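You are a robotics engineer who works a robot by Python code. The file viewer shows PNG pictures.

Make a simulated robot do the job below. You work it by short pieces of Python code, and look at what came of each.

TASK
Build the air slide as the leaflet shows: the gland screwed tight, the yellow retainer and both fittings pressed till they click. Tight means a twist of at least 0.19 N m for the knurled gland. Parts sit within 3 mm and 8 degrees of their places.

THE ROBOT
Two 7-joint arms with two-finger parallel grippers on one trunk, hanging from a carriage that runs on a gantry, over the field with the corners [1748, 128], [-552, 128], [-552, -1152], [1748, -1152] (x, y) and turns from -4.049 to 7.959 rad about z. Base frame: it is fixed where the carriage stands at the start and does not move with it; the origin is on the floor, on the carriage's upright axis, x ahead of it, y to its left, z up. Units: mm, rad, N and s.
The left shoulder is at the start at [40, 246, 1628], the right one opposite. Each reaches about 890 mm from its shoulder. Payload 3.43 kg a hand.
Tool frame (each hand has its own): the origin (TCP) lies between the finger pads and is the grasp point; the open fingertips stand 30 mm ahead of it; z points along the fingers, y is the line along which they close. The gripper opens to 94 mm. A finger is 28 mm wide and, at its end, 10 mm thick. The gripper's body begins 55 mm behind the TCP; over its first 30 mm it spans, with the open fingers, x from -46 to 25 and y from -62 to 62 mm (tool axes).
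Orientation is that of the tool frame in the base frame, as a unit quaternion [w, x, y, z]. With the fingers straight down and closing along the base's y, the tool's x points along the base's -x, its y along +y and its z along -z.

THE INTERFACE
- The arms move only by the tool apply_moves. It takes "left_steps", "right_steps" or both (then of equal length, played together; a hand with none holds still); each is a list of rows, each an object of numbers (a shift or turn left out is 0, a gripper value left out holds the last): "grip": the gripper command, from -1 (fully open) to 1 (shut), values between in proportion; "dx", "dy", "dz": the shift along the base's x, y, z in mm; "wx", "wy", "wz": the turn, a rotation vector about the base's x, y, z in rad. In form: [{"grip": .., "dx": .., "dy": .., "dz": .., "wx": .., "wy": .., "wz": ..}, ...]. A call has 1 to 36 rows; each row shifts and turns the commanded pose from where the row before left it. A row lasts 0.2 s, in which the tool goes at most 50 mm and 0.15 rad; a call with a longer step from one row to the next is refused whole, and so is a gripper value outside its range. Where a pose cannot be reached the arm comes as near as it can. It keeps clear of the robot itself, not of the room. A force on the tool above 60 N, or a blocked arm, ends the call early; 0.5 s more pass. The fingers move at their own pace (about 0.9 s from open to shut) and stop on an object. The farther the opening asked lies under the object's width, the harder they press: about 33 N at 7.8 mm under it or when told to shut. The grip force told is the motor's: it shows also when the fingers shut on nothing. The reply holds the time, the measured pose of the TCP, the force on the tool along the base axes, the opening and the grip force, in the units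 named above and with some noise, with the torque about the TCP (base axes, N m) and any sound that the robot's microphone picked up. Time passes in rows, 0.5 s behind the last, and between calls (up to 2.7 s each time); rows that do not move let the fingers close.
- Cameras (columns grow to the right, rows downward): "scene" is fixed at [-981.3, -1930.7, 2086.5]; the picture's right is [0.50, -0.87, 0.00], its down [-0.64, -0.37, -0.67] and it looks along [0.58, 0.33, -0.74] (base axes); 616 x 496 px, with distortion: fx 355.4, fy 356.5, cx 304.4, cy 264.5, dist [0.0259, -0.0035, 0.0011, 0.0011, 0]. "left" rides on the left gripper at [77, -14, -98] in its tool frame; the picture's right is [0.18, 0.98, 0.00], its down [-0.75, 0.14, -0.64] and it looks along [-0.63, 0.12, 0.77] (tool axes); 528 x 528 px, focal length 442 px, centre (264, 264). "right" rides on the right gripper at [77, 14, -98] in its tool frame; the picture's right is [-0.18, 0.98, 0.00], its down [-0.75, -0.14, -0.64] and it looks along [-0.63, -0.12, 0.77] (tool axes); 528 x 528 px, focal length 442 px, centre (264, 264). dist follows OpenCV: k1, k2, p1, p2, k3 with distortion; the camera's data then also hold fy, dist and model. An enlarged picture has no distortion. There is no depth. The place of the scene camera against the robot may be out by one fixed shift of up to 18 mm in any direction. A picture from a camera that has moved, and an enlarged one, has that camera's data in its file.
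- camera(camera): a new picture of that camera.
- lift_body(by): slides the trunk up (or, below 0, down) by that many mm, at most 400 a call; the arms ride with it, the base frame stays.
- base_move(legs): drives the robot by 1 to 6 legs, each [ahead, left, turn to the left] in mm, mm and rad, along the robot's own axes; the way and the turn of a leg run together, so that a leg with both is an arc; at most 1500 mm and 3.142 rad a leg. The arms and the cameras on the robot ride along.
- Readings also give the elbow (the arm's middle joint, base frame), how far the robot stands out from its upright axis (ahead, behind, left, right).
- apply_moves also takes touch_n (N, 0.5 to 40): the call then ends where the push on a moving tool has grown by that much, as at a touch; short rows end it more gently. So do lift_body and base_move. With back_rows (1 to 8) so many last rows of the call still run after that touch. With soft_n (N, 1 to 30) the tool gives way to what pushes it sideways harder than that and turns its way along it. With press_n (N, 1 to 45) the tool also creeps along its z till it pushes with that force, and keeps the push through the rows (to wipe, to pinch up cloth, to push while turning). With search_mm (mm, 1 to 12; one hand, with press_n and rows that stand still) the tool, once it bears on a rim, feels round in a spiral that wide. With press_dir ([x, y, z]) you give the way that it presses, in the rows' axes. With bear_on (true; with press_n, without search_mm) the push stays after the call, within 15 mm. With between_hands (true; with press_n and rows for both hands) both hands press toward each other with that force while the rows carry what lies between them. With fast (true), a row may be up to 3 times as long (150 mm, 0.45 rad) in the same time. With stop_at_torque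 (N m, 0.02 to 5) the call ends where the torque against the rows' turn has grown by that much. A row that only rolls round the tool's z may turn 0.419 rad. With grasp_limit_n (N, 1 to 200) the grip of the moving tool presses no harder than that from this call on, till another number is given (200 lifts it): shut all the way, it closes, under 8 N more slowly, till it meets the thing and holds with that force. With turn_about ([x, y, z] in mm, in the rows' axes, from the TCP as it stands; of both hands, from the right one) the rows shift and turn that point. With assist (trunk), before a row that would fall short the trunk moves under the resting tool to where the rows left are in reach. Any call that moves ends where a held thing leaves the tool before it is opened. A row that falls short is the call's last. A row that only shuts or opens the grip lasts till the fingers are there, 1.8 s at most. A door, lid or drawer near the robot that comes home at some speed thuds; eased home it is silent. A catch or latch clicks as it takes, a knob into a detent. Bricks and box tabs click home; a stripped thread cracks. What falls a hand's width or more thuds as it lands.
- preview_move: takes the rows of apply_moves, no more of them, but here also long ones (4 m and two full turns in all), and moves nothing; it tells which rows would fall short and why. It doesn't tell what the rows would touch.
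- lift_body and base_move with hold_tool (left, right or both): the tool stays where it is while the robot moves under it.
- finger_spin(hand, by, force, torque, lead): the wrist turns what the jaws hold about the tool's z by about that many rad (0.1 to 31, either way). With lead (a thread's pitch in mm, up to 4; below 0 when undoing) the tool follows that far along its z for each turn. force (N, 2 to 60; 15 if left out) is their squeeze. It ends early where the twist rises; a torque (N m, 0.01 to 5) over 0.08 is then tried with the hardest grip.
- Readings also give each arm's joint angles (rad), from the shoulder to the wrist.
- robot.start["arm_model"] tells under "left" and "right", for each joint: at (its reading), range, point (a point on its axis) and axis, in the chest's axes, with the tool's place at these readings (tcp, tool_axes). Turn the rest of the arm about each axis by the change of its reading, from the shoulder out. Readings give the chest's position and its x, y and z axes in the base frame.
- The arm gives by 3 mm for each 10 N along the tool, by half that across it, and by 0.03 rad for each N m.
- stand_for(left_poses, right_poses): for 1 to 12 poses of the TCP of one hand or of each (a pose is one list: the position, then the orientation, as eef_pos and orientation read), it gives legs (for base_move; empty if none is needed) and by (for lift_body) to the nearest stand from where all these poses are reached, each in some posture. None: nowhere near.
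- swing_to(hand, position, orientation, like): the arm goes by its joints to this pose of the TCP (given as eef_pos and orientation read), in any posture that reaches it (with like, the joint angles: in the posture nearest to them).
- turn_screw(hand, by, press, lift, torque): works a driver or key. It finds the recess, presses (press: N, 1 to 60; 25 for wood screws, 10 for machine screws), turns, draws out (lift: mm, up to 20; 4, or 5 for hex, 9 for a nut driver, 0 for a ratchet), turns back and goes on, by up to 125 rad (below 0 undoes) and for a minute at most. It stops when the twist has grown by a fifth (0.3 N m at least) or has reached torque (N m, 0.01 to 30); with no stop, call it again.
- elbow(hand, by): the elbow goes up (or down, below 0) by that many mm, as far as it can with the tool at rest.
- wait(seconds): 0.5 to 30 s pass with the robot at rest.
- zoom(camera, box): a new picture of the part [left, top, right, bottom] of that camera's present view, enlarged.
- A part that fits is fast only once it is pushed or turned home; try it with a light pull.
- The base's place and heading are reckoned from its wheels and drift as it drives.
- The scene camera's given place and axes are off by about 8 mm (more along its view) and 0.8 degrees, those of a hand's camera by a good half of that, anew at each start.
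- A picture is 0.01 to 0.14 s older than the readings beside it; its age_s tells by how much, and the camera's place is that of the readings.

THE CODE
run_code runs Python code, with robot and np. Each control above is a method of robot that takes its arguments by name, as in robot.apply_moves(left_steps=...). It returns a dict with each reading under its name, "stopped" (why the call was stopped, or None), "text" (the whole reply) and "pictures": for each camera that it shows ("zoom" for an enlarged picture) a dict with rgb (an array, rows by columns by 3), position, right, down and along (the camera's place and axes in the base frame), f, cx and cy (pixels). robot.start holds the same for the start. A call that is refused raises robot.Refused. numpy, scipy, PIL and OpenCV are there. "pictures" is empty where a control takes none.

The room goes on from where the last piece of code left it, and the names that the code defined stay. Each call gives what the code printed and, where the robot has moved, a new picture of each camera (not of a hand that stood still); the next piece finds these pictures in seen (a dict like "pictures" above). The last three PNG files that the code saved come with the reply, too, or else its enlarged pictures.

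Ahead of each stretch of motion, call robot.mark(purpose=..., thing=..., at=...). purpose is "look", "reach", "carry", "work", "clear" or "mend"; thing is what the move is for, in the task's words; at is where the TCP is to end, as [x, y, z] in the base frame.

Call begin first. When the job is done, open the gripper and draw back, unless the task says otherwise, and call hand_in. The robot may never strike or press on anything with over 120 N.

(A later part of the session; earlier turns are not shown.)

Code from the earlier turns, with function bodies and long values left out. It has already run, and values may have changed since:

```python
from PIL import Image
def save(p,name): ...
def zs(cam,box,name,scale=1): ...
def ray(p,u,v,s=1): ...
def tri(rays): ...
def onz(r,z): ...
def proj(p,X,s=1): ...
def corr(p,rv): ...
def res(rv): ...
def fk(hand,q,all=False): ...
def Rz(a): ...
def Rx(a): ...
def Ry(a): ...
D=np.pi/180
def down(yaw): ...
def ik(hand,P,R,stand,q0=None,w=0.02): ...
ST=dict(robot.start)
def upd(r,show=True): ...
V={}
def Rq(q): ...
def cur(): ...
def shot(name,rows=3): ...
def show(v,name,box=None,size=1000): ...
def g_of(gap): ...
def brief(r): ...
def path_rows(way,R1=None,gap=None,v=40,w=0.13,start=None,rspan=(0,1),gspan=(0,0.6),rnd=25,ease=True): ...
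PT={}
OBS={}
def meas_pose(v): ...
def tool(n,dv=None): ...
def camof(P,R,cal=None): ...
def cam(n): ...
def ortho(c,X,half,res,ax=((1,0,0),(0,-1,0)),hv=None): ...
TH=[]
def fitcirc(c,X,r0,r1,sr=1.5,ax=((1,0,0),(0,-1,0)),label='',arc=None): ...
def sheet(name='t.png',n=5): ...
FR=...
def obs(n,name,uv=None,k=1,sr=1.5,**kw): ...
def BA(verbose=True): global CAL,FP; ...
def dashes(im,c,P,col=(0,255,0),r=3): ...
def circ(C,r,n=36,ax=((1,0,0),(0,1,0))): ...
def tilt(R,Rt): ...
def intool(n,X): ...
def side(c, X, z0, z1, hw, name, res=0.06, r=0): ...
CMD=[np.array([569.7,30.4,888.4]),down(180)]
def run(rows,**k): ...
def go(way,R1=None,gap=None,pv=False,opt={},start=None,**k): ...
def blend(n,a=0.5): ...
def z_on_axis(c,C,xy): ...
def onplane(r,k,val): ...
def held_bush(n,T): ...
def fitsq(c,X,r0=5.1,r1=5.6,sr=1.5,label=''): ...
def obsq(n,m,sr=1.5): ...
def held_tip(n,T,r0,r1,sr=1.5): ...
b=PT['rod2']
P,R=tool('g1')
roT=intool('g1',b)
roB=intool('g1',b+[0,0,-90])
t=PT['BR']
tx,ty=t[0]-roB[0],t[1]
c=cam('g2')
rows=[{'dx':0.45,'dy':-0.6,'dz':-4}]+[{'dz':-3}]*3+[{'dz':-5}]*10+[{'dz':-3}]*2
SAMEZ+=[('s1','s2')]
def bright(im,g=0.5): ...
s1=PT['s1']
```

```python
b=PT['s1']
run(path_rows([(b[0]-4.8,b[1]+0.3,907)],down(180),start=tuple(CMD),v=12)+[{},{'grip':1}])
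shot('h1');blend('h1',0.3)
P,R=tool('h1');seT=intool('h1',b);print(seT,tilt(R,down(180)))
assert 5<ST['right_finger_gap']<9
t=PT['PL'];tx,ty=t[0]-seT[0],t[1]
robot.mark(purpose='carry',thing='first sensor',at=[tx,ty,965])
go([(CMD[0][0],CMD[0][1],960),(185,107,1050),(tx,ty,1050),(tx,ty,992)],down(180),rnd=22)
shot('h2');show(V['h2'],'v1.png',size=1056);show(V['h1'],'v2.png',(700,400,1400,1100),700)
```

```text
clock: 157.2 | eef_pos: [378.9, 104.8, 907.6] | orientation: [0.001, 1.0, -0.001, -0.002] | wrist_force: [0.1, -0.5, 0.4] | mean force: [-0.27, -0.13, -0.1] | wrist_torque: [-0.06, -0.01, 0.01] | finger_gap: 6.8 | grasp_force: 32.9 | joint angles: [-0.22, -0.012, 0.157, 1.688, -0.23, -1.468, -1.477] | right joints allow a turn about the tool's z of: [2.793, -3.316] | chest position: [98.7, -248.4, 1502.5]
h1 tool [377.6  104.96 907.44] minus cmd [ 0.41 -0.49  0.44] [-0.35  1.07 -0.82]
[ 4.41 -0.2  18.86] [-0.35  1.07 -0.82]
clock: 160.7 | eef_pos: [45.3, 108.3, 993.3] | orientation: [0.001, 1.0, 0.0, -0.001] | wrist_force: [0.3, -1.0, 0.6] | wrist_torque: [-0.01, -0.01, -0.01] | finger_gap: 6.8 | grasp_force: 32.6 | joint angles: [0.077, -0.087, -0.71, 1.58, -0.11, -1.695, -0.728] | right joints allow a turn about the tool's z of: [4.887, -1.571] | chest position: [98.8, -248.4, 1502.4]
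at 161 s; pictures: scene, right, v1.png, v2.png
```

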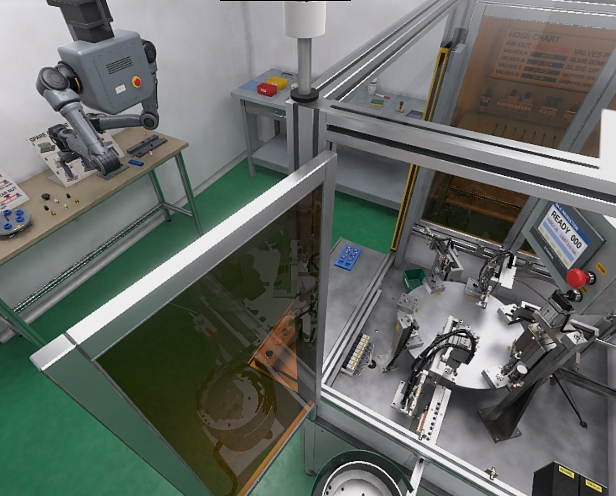

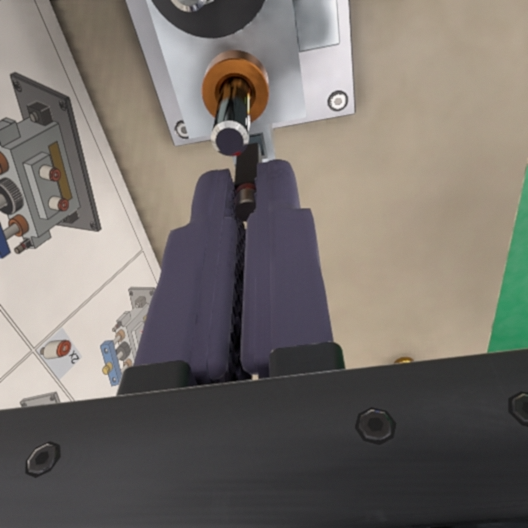

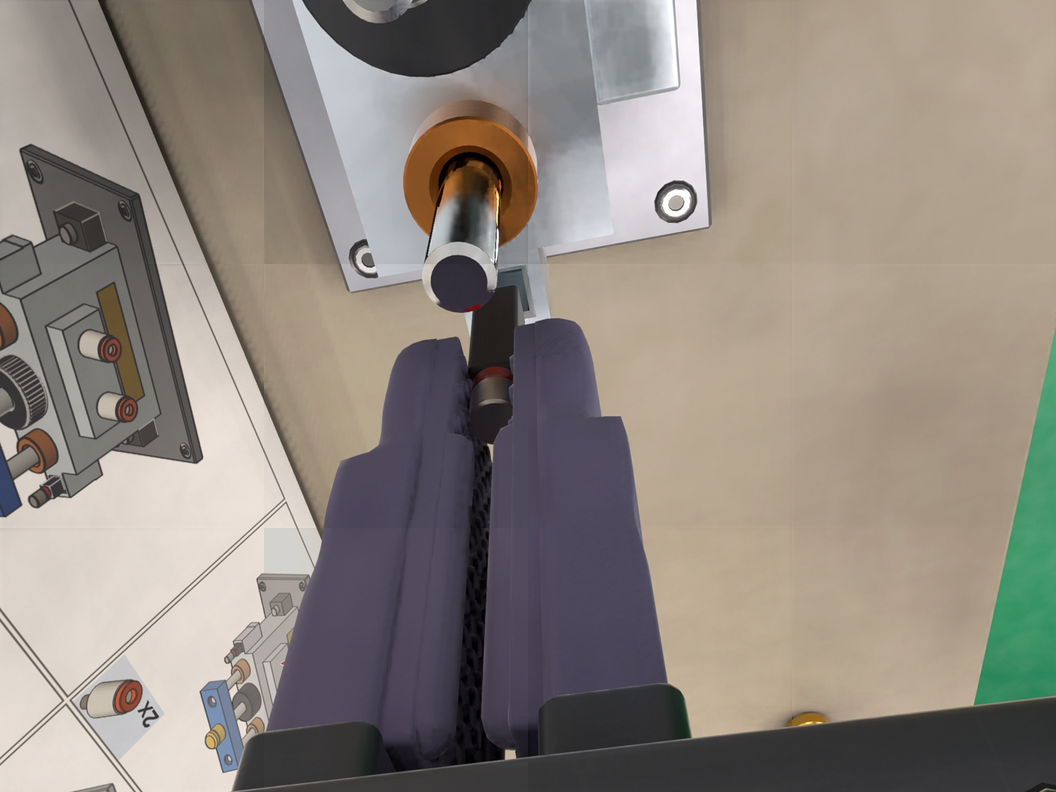

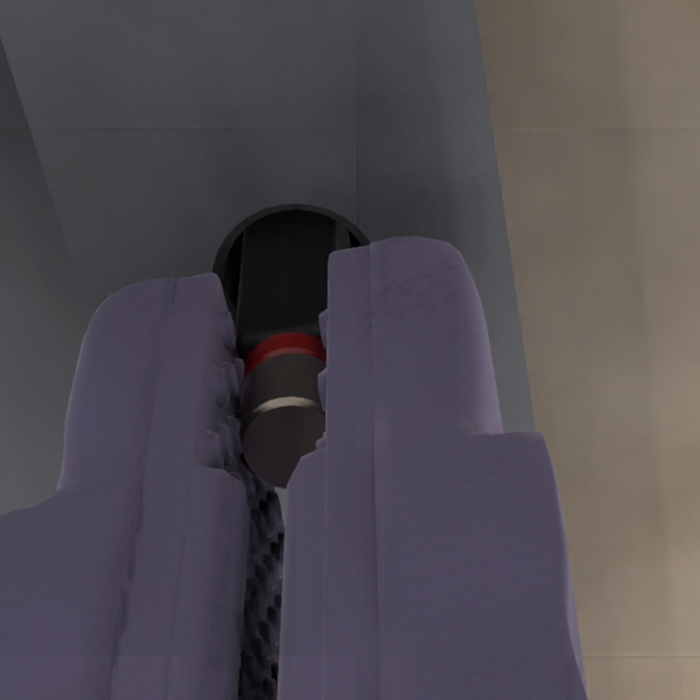

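```python
obs('h2','bs4');obs('h2','gL');obs('h2','gl2',arc=(125,230));BA(['gL']);blend('h2',0.4);sheet()
def sq(C,h,ax,n=5):
    t=np.linspace(-1,1,n);o=np.ones(n);return np.array(C)+h*(np.outer(np.r_[o,-o,t,t],ax[0])+np.outer(np.r_[t,t,o,-o],ax[1]))
def sens_view(n,T,pk,L=36):
    P,R=tool(n);c=cam(n);ax=(R[:,0],R[:,1]);im=bright(c['rgb'],0.6).copy()
    C,r=fitcirc(c,P+R@T,3.5,3.7,1.0,ax=ax);print('top',intool(n,C),r)
    dashes(im,c,circ(P+R@T,3.6,16,ax),r=1);dashes(im,c,sq(P+R@(T+[0,0,9.3]),4,ax),r=1);dashes(im,c,sq(P+R@(T+[0,0,L-0.5]),4,ax),(255,255,0),r=1)
    dashes(im,c,sq(PT[pk],5.35,((1,0,0),(0,1,0))),(255,0,255),r=1)
    show(im,'v1.png',(800,480,1200,1030),760);print('tip',P+R@(T+[0,0,L]),'pocket',PT[pk],tilt(R,down(180)));TH.clear()
sens_view('h2',seT,'PL')
```

```text
cost 62.6 dof 187 CAL [-2.05  3.01  5.85 -4.56 -1.16 -1.63  1.4 ] +- [0.29 0.16 0.76 0.66 1.   0.88 1.29] FP [13.7  47.58 29.72]
g1 [ 0.69 -0.14 -0.42  0.14 -0.28  0.37]
g2 [ 0.47 -0.02 -0.02  0.13  0.03 -0.53]
g3 [ 0.05  0.09 -0.1  -0.13  0.12  0.05]
h0 [-0.37  0.18  0.22  0.06  0.11  0.  ]
h2 [-0.01 -0.21 -0.05 -0.1  -0.15  0.2 ]
gL [ 71.45 108.29 973.99] [0.49 0.2  1.04]
h2 tool [ 44.67 107.73 992.95] minus cmd [ 1.31 -0.09  0.95] [-1.31  1.31  0.37]
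top [ 3.99 -0.33 18.86] 3.674135338345865
tip [ 49.01 107.86 938.08] pocket [ 47.77 107.84 929.49] [-1.31  1.31  0.37]
at 161 s; pictures: t.png, v1.png
```

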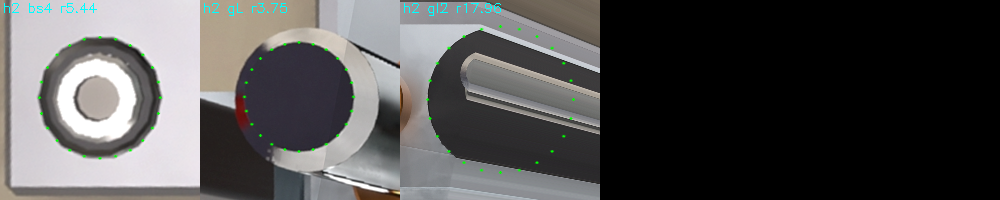

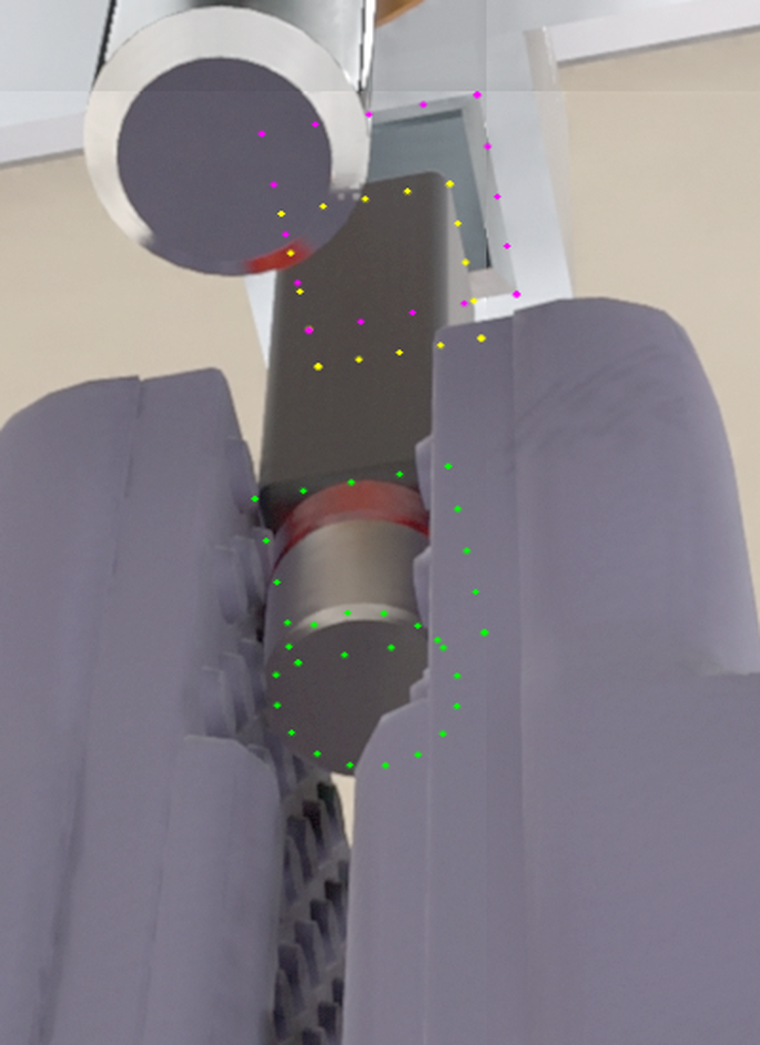

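```python
rows=[{'dx':-1.15,'dz':-3}]+[{'dz':-2.9}]*10
r=run(rows,touch_n=5)
print('sensor top',cur()[0][2]-18.9)
```

```text
clock: 162.2 | eef_pos: [43.5, 108.8, 983.9] | orientation: [0.001, 1.0, 0.0, -0.001] | wrist_force: [0.0, -0.8, 0.1] | wrist_torque: [-0.02, 0.01, 0.0] | finger_gap: 6.8 | grasp_force: 33.0 | joint angles: [0.082, -0.087, -0.714, 1.546, -0.11, -1.667, -0.724] | right joints allow a turn about the tool's z of: [2.967, -1.745] | chest position: [98.7, -248.3, 1502.3] | stopped in row 5 (right hand): the force on the tool changed by as much as was asked; the commanded pose now lies on the row's line, as far along as the tool got
sensor top 965.0
at 162 s; pictures: scene, right
```

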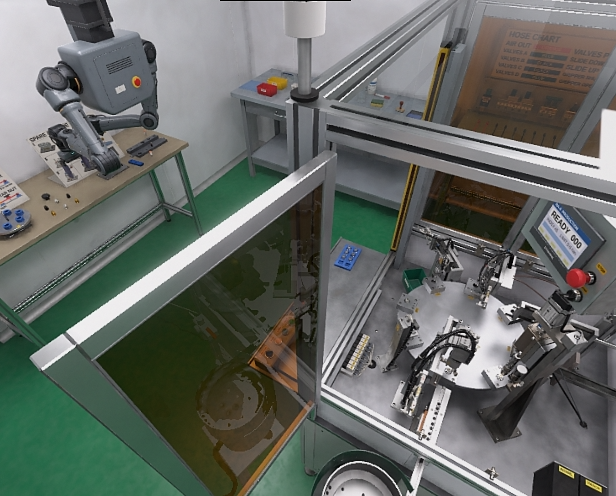

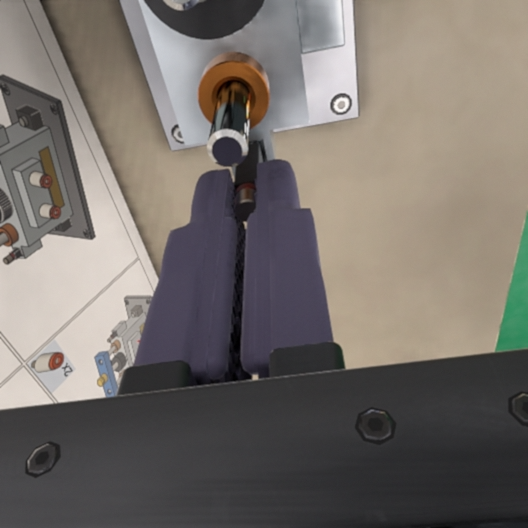

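```python
shot('h3');obs('h3','bs4');obs('h3','gL');obs('h3','gl2',arc=(125,230));BA(False);blend('h3',0.6);sheet()
sens_view('h3',seT,'PL')
```

```text
cost 65.5 dof 193 CAL [-2.11  3.02  5.91 -4.55 -1.06 -1.48  1.31] +- [0.28 0.16 0.75 0.66 0.99 0.87 1.27] FP [13.69 47.56 29.72]
h3 tool [ 42.72 108.2  982.87] minus cmd [-0.78 -0.6  -1.03] [ 0.35 -0.92  0.12]
top [ 4.02 -0.39 18.86] 3.6473684210526316
tip [ 47.08 108.31 928.01] pocket [ 47.83 107.89 929.48] [-1.65  1.08  0.12]
at 162 s; pictures: t.png, v1.png
```

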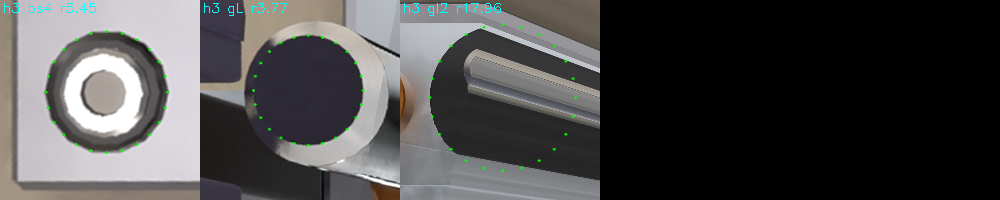

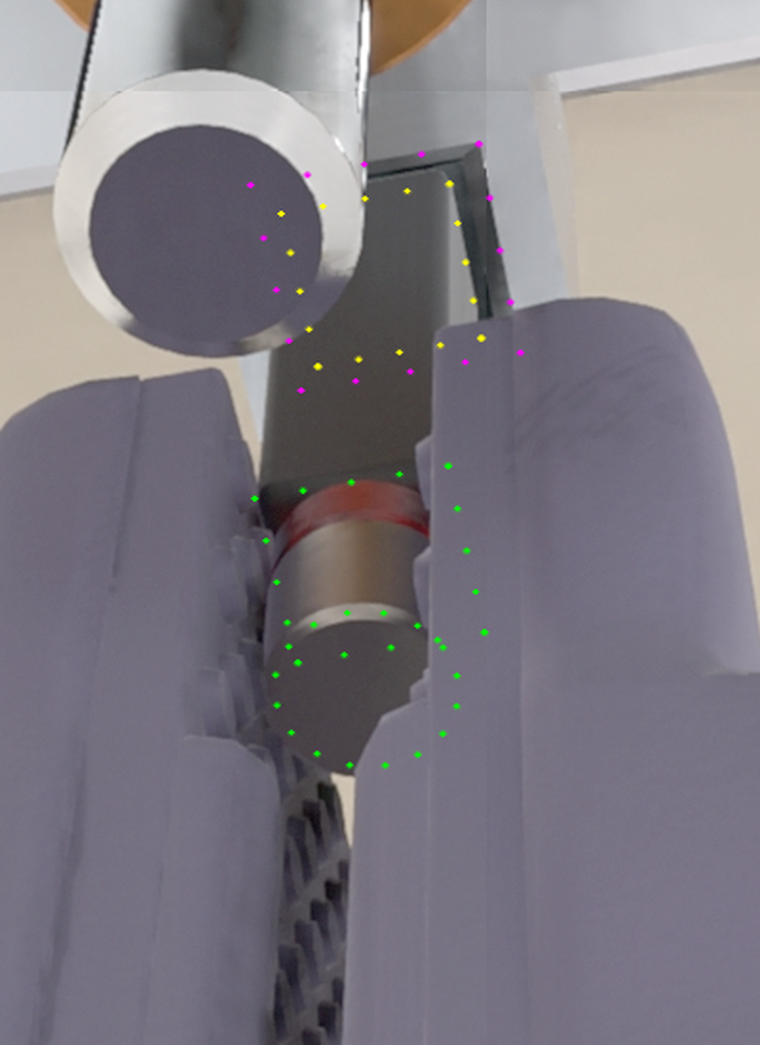

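```python
rows=[{'dx':0.45,'dy':-0.55,'dz':0},{'dz':-1}]+[{'dz':-2.65}]*8
r=run(rows,touch_n=7)
print('sensor top',cur()[0][2]-18.9)
```

```text
clock: 164.4 | eef_pos: [44.3, 108.1, 963.8] | orientation: [0.001, 1.0, 0.0, 0.0] | wrist_force: [0.7, -1.9, 6.6] | wrist_torque: [-0.13, -0.09, 0.0] | finger_gap: 6.8 | grasp_force: 33.0 | joint angles: [0.086, -0.084, -0.721, 1.494, -0.11, -1.614, -0.717] | right joints allow a turn about the tool's z of: [2.269, -3.491] | chest position: [98.7, -248.3, 1502.5]
sensor top 944.9
at 164 s; pictures: scene, right
```

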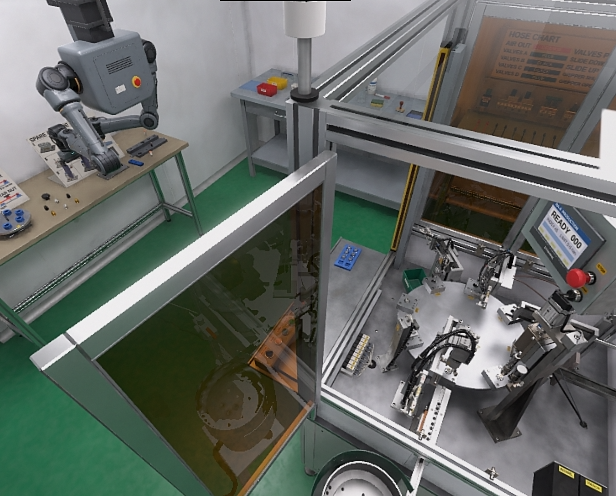

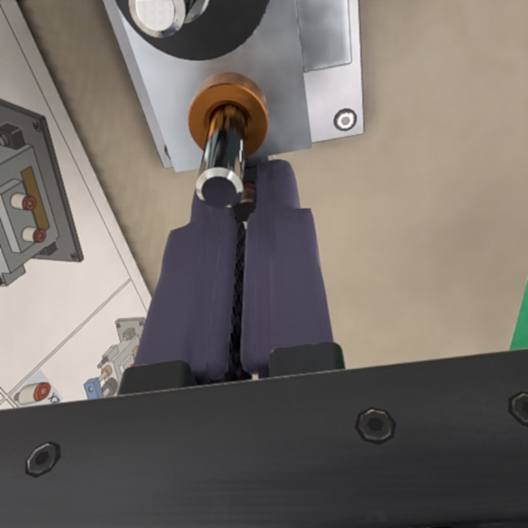

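```python
robot.mark(purpose='clear',thing='first sensor',at=[44,108,1030])
run([{'grip':g_of(28),'dz':1.5},{'grip':g_of(28)}])
shot('h4');obs('h4','bs4');obs('h4','gL');obs('h4','gl2',arc=(125,230));BA(False);blend('h4',0.4)
c=cam('h4');C,r=fitcirc(c,[47.8,107.85,944.5],3.5,3.8,2);print(C,r,z_on_axis(c,C,PT['PL']));show(V['h4'],'v2.png',(600,300,1400,1100),700)
assert z_on_axis(c,C,PT['PL'])[2]<947
b=PT['s1']+[50,0,0]
robot.mark(purpose='reach',thing='second sensor',at=[b[0]+4.5,b[1],907])
go([(CMD[0][0],CMD[0][1],1030),(190,107,1028),(b[0]-5,b[1],975),(b[0]+4.5,b[1],935)],down(180),rnd=20)
shot('i0');show(V['i0'],'v1.png',size=1056)
FR['s2']=(888.6,3.5,3.9);PT['s2']=b.copy();obs('i0','s2',sr=2);obs('i0','H3');obs('i0','h2');BA(['s2']);blend('i0',0.4);sheet(n=7)
```

```text
clock: 165.2 | eef_pos: [42.5, 107.7, 963.3] | orientation: [0.002, 1.0, 0.0, 0.0] | wrist_force: [0.1, -0.1, 1.1] | wrist_torque: [-0.01, -0.03, -0.02] | finger_gap: 28.1 | grasp_force: 0.0 | joint angles: [0.087, -0.084, -0.723, 1.489, -0.108, -1.613, -0.716] | right joints allow a turn about the tool's z of: [2.269, -3.491] | chest position: [98.7, -248.3, 1502.3]
cost 66.9 dof 199 CAL [-2.11  3.01  5.92 -4.53 -1.11 -1.56  1.28] +- [0.28 0.16 0.75 0.66 0.98 0.86 1.26] FP [13.69 47.56 29.72]
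h4 tool [ 42.03 107.04 963.04] minus cmd [-1.46 -0.85  0.46] [-1.14 -2.1   0.01]
[ 46.22 107.92 944.5 ] 3.691127819548872 [ 47.75 107.54 946.89]
clock: 169.0 | eef_pos: [436.8, 104.4, 935.2] | orientation: [0.002, 1.0, 0.0, 0.0] | wrist_force: [-0.8, 0.2, 0.0] | wrist_torque: [0.0, 0.0, -0.02] | finger_gap: 28.1 | grasp_force: 0.0 | joint angles: [-0.185, -0.063, 0.367, 1.742, -0.291, -1.55, -1.632] | right joints allow a turn about the tool's z of: [6.109, -2.443] | chest position: [98.7, -248.3, 1502.4]
cost 73.3 dof 204 CAL [-2.11  3.02  5.92 -4.49 -1.09 -1.46  1.17] +- [0.28 0.16 0.75 0.65 0.98 0.85 1.26] FP [13.69 47.56 29.71]
h0 [-0.41  0.16  0.24  0.05  0.13  0.  ]
h2 [ 0.06 -0.15 -0.05 -0.27 -0.18  0.12]
h3 [-0.47 -0.63 -0.01 -0.58  0.06 -0.13]
h4 [-0.08  0.22 -0.13  0.7   0.53  0.13]
i0 [ 0.25  1.12  0.12  0.53 -0.13  0.01]
s2 [432.22 105.8  888.63] [0.64 0.26 1.23]
i0 tool [436.86 105.21 934.98] minus cmd [ 0.41  0.05 -0.02] [-2.74 -0.57  1.39]
at 169 s; pictures: scene, right, v2.png, v1.png, t.png
```

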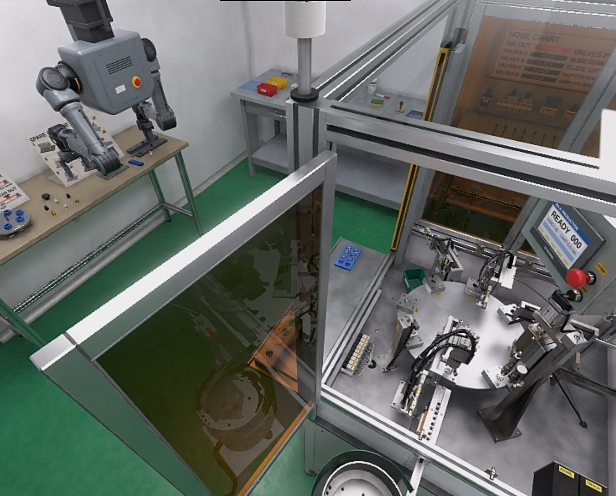

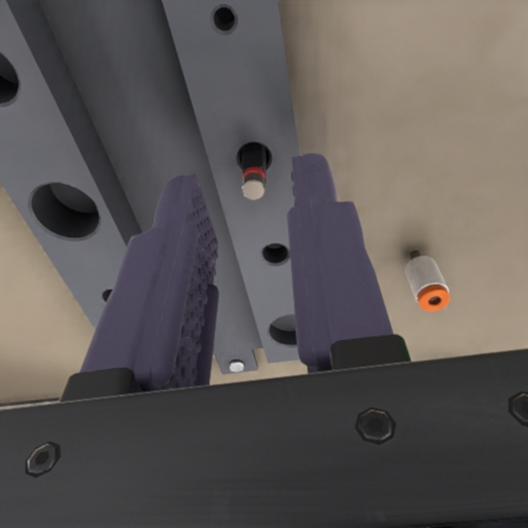

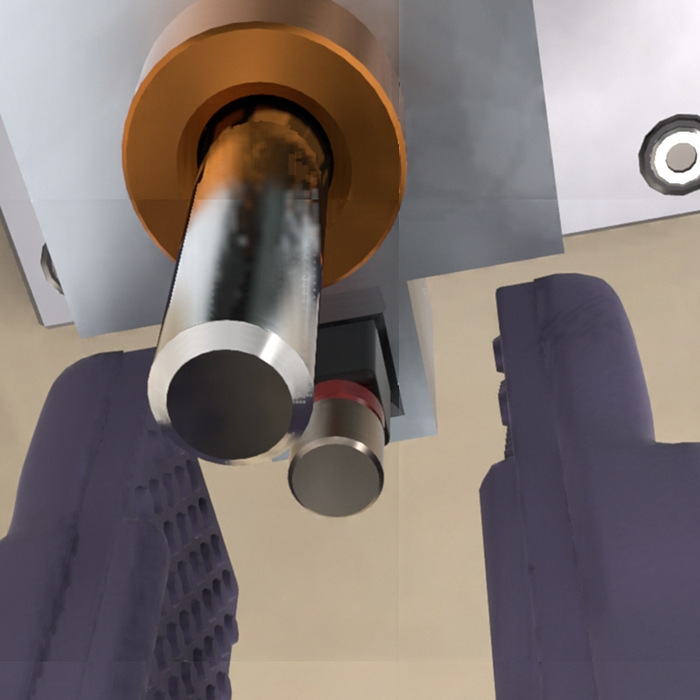

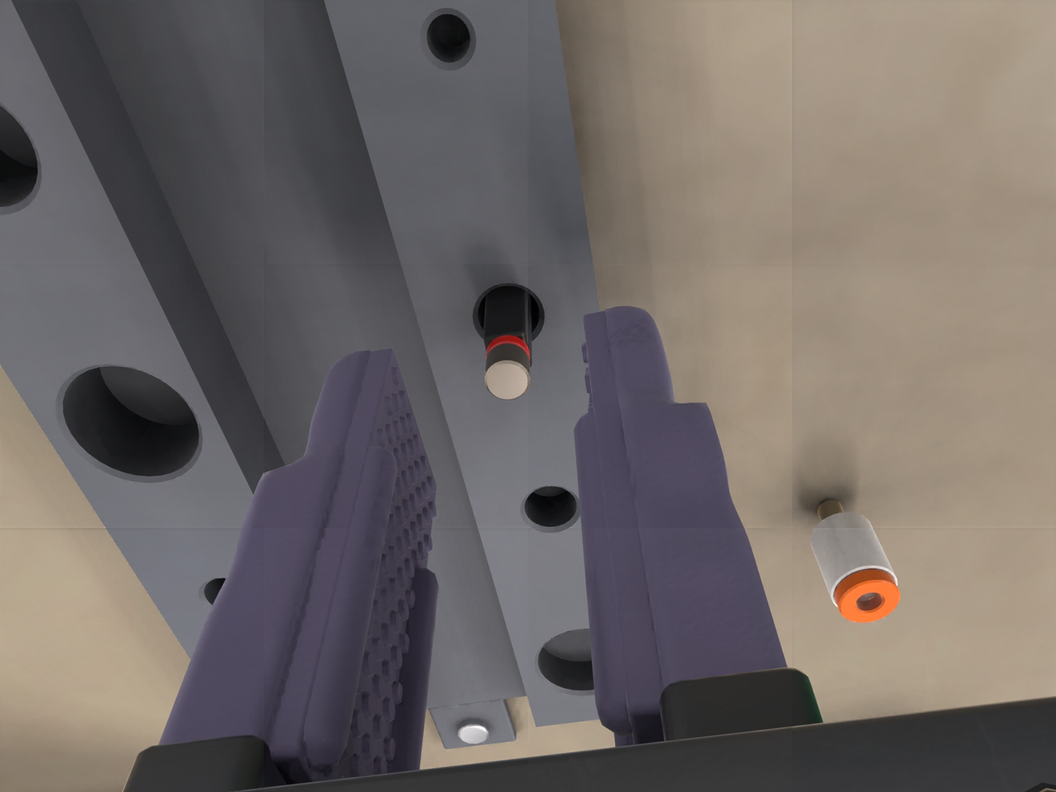

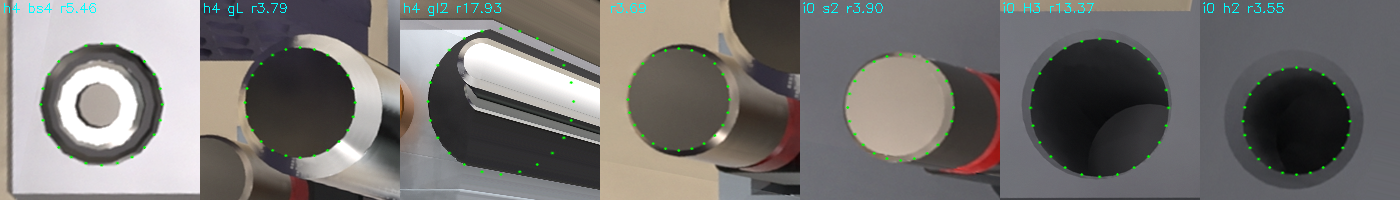

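```python
b=PT['s2']
run(path_rows([(b[0]+4.8,b[1],907)],down(180),start=tuple(CMD),v=12)+[{},{'grip':1}])
shot('i1');obs('i1','H3');obs('i1','h2');BA(False);blend('i1',0.3)
P,R=tool('i1');seT=intool('i1',b+[0.3,0,0.7]);print(seT,tilt(R,down(180)))
assert 5<ST['right_finger_gap']<9
t=PT['PR'];tx,ty=t[0]-seT[0],t[1]-0.25
robot.mark(purpose='carry',thing='second sensor',at=[tx,ty,963])
go([(CMD[0][0],CMD[0][1],955),(260,107,1005),(tx+8,ty,1005),(tx,ty,990)],down(180),rnd=22,v=34)
shot('i2');obsq('i2','PR');obs('i2','bs1');obs('i2','bs2');OBS.pop(('i2','PR'));BA(False);blend('i2',0.4);sheet()
seT[1]=-0.3;sens_view('i2',seT,'PR',L=37)
```

```text
clock: 171.1 | eef_pos: [437.8, 106.2, 907.3] | orientation: [0.001, 1.0, 0.0, 0.0] | wrist_force: [0.4, -0.7, -0.1] | mean force: [-0.16, 0.19, -0.1] | wrist_torque: [0.0, -0.04, -0.02] | finger_gap: 7.0 | grasp_force: 33.6 | joint angles: [-0.18, -0.033, 0.342, 1.651, -0.283, -1.47, -1.613] | right joints allow a turn about the tool's z of: [2.967, -3.142] | chest position: [98.7, -248.4, 1502.3]
cost 74.3 dof 208 CAL [-2.12  3.02  5.92 -4.53 -1.08 -1.39  1.21] +- [0.28 0.16 0.75 0.65 0.97 0.85 1.25] FP [13.69 47.56 29.72]
i1 tool [437.42 105.72 906.84] minus cmd [ 0.4  -0.08 -0.16] [-2.26 -1.21  0.97]
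[-4.93 -0.13 17.5 ] [-2.26 -1.21  0.97]
clock: 173.9 | eef_pos: [171.7, 107.6, 988.2] | orientation: [0.0, 1.0, -0.001, 0.0] | wrist_force: [0.0, 0.3, -0.4] | wrist_torque: [-0.03, -0.05, 0.02] | finger_gap: 7.0 | grasp_force: 32.8 | joint angles: [-0.106, 0.033, -0.442, 1.81, -0.136, -1.702, -0.974] | right joints allow a turn about the tool's z of: [4.887, -2.443] | chest position: [98.6, -248.3, 1502.6]
cost 75.1 dof 212 CAL [-2.12  3.02  5.92 -4.51 -1.07 -1.35  1.21] +- [0.28 0.16 0.75 0.65 0.97 0.84 1.25] FP [13.69 47.56 29.72]
i2 tool [171.66 107.55 988.25] minus cmd [-0.78 -0.09 -1.75] [ 0.4  -2.08 -1.7 ]
top [-4.75 -0.66 17.5 ] 3.5631578947368423
tip [166.85 107.88 933.74] pocket [167.51 107.86 929.51] [ 0.4  -2.08 -1.7 ]
at 174 s; pictures: scene, right, t.png, v1.png
```

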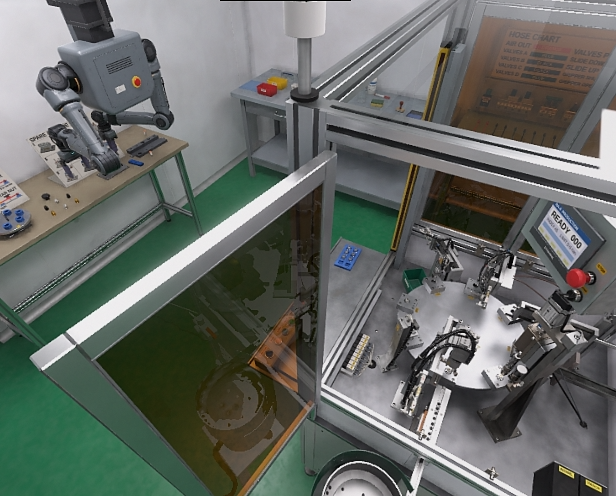

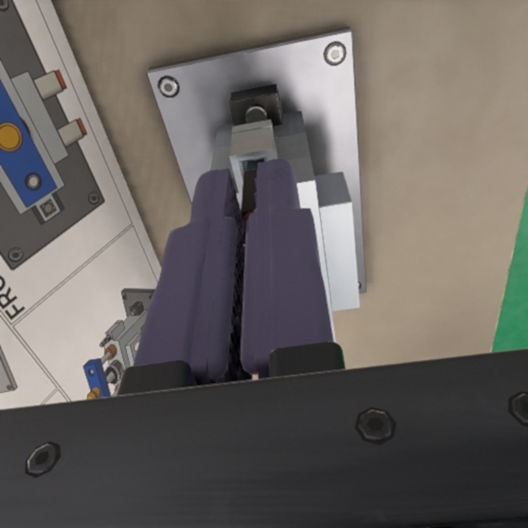

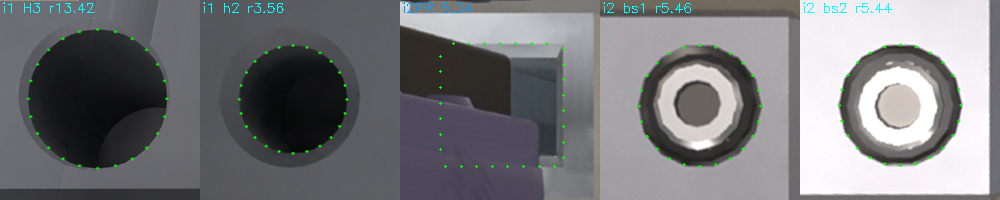

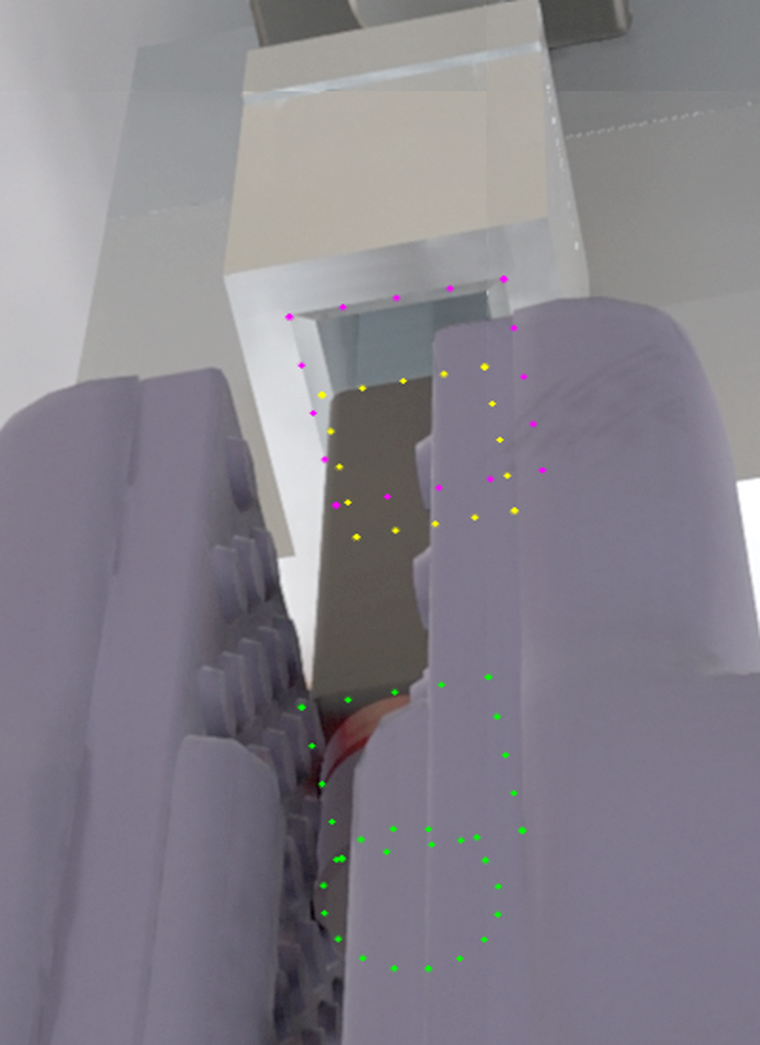

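```python
rows=[{'dx':0.5,'dy':0.0,'dz':-1.5},{'dz':-2},{'dz':-2}]+[{'dz':-2.8}]*8
r=run(rows,touch_n=7)
print('sensor top',cur()[0][2]-17.5)
```

```text
clock: 176.3 | eef_pos: [172.0, 107.3, 964.0] | orientation: [0.0, 1.0, 0.0, 0.0] | wrist_force: [-0.2, -1.9, 3.8] | wrist_torque: [-0.03, 0.02, -0.03] | finger_gap: 7.0 | grasp_force: 33.0 | joint angles: [-0.105, 0.042, -0.445, 1.744, -0.136, -1.632, -0.967] | right joints allow a turn about the tool's z of: [5.061, -2.967] | chest position: [98.7, -248.4, 1502.6]
sensor top 946.5
at 176 s; pictures: scene, right
```

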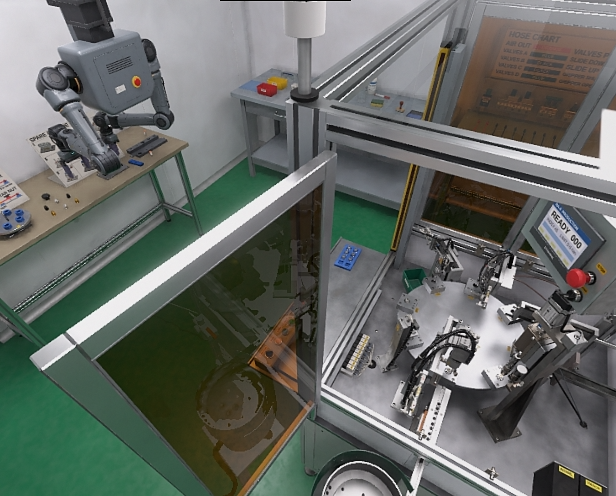

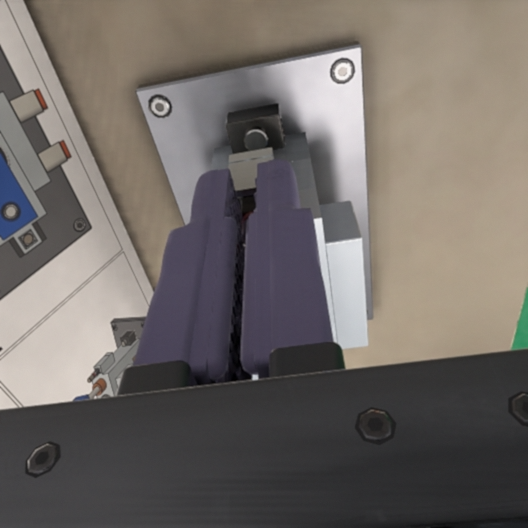

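```python
robot.mark(purpose='clear',thing='second sensor',at=[185,105,990])
run([{'grip':g_of(46)}])
shot('i3');obs('i3','bs1');obs('i3','bs2');BA(False);blend('i3',0.4)
c=cam('i3');C,r=fitcirc(c,[167.5,107.85,946],3.5,3.8,2);print(C,r,z_on_axis(c,C,PT['PR']))
FR.update(pA=(864,6,7.6),pC=(864,4.8,6.2),pB=(864,6,7.6),fitN=(885,6.3,7.6),fitF=(885,6.3,7.6));SAMEZ+=[('pA','pC'),('pC','pB'),('fitN','fitF')]
for n,m,uv,k in[('f0','pA',(890,432),2),('f0','pC',(1020,402),2),('g0','pA',(881,562),2),('g0','pC',(994,539),2),('h0','pB',(905,670),2),('c6','pA',(65,449),2),('c5','pC',(425,654),2),('h0','fitN',(891,388),2),('i0','fitN',(869,601),2),('a1','fitF',(392,454),2.112)]: obs(n,m,uv,k,sr=1.2)
obs('g0','ret');BA(['pA','pC','pB','fitN','fitF','ret']);sheet()
Image.fromarray(np.hstack([ortho(cam(n),PT['pC'],30,0.13,hv=60) for n in('f0','h0')])).save('v1.png')
```

```text
clock: 177.3 | eef_pos: [172.9, 108.6, 963.1] | orientation: [0.0, 1.0, 0.0, 0.0] | wrist_force: [-0.4, 0.2, 0.1] | mean force: [0.09, -0.35, 1.82] | wrist_torque: [0.0, -0.01, 0.03] | finger_gap: 46.3 | grasp_force: 0.1 | joint angles: [-0.105, 0.042, -0.445, 1.74, -0.138, -1.63, -0.967] | right joints allow a turn about the tool's z of: [5.061, -2.967] | chest position: [98.7, -248.3, 1502.5]
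cost 76.4 dof 216 CAL [-2.13  3.03  5.93 -4.5  -1.05 -1.35  1.19] +- [0.28 0.16 0.75 0.65 0.97 0.84 1.25] FP [13.69 47.56 29.72]
i3 tool [172.35 107.52 962.65] minus cmd [-0.29 -0.08  1.25] [0.35 0.12 0.14]
[166.62 107.87 946.  ] 3.699548872180451 [167.48 107.68 947.16]
cost 79.7 dof 231 CAL [-2.16  3.08  5.91 -4.34 -0.88 -0.93  1.13] +- [0.27 0.14 0.75 0.61 0.93 0.7  1.24] FP [13.69 47.56 29.7 ]
h4 [-0.07  0.24 -0.13  0.7   0.54  0.13]
i0 [ 0.21  1.1   0.27  0.37 -0.02 -0.11]
i1 [ 0.35 -0.08 -0.2  -0.05 -0.1   0.3 ]
i2 [ 0.09  0.33  0.18  0.33 -0.1   0.02]
i3 [-0.13 -0.33 -0.3  -0.36  0.11 -0.22]
pA [237.85  89.21 861.38] [0.24 0.18 0.77]
pC [241.68  53.47 861.39] [0.26 0.2  0.77]
pB [245.08  17.04 861.39] [0.64 0.37 0.78]
fitN [356.65  36.47 883.53] [0.95 0.43 1.34]
fitF [540.43 283.1  883.53] [0.53 0.83 1.34]
ret [330.96 335.21 863.34] [0.45 0.37 0.96]
at 177 s; pictures: scene, right, t.png, v1.png
```

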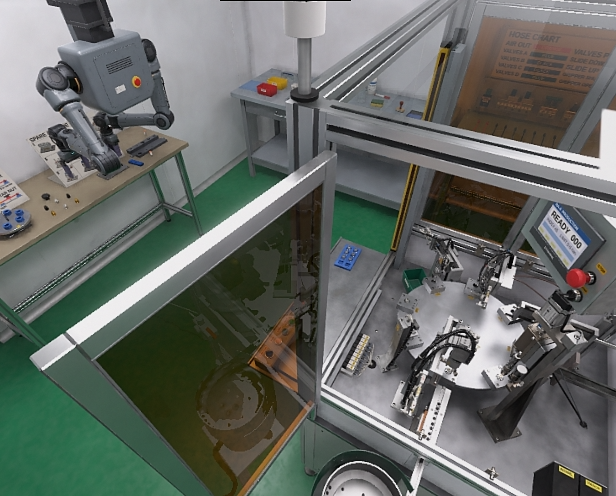

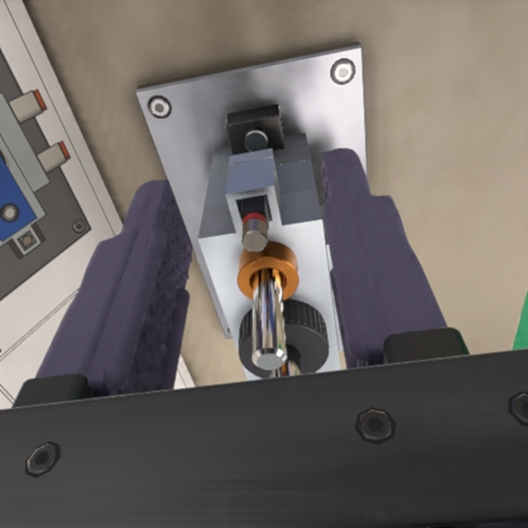

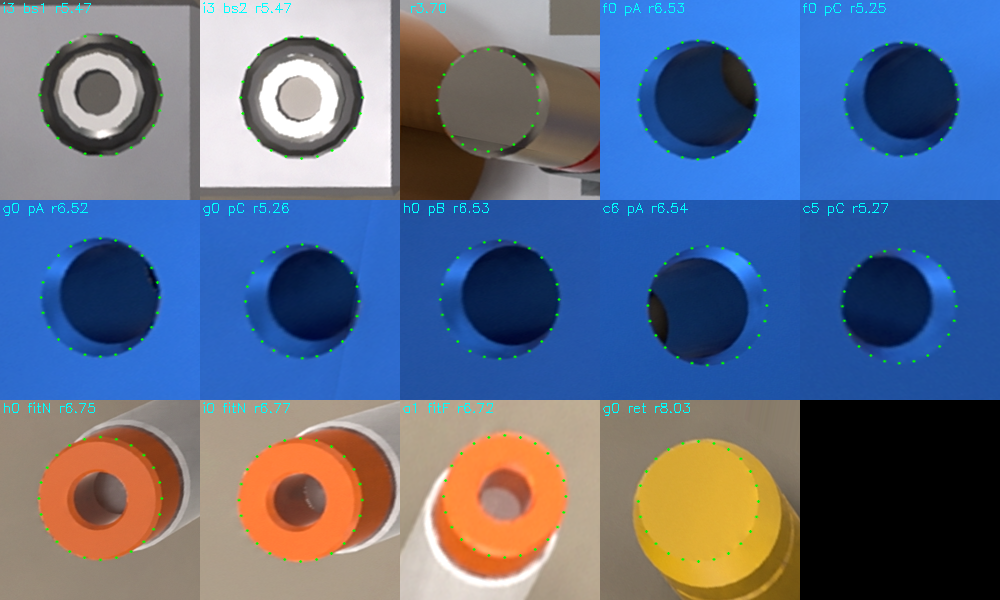

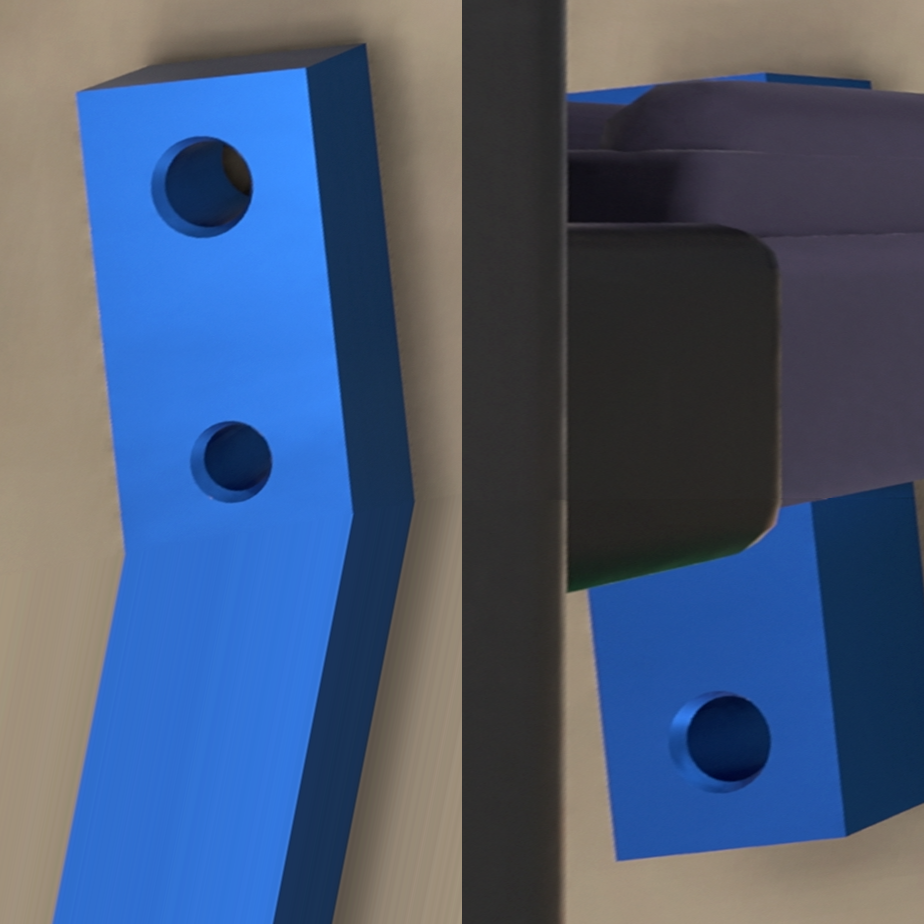

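```python
robot.mark(purpose='reach',thing='blue plate',at=[241.6,53.4,881.5])
go([(202,105,972),(241.6,53.4,952),(241.6,53.4,910)],down(95.85),gap=48,rspan=(0.17,0.88),rnd=20,w=0.149)
shot('j0');show(V['j0'],'v1.png',size=1056)
for m in('pA','pC','pB'): obs('j0',m,sr=2)
BA(['pA','pC','pB']);blend('j0',0.4);sheet();d=PT['pA']-PT['pB'];print(np.arctan2(d[1],d[0])/D,np.linalg.norm(d))
```

```text
clock: 181.4 | eef_pos: [243.0, 55.2, 910.2] | orientation: [0.0, 0.742, -0.67, 0.001] | wrist_force: [-0.4, 0.7, 0.2] | wrist_torque: [-0.02, -0.01, -0.01] | finger_gap: 49.2 | grasp_force: 0.0 | joint angles: [-0.298, 0.073, -0.4, 1.766, 0.431, -1.454, -0.106] | right joints allow a turn about the tool's z of: [1.745, -5.934] | chest position: [98.7, -248.4, 1502.6]
cost 84.2 dof 237 CAL [-2.03  3.1   5.77 -4.26 -1.07 -1.11  1.15] +- [0.26 0.14 0.74 0.6  0.91 0.66 1.23] FP [13.71 47.63 29.72]
i0 [ 0.22  1.11  0.25  0.37 -0.03 -0.11]
i1 [ 0.36 -0.07 -0.22 -0.06 -0.1   0.31]
i2 [ 0.11  0.35  0.2   0.35 -0.11  0.04]
i3 [-0.12 -0.31 -0.27 -0.33  0.1  -0.2 ]
j0 [-0.78 -0.38 -0.22 -0.11  0.25  0.15]
pA [238.07  89.23 861.64] [0.21 0.17 0.76]
pC [241.87  53.52 861.65] [0.22 0.17 0.76]
pB [245.5   17.06 861.66] [0.24 0.21 0.76]
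j0 tool [241.57  54.19 909.62] minus cmd [-0.03  0.79 -0.38] [-3.15 -1.23 -0.58]
95.87931675295816 72.55549444448955
at 181 s; pictures: scene, right, v1.png, t.png
```

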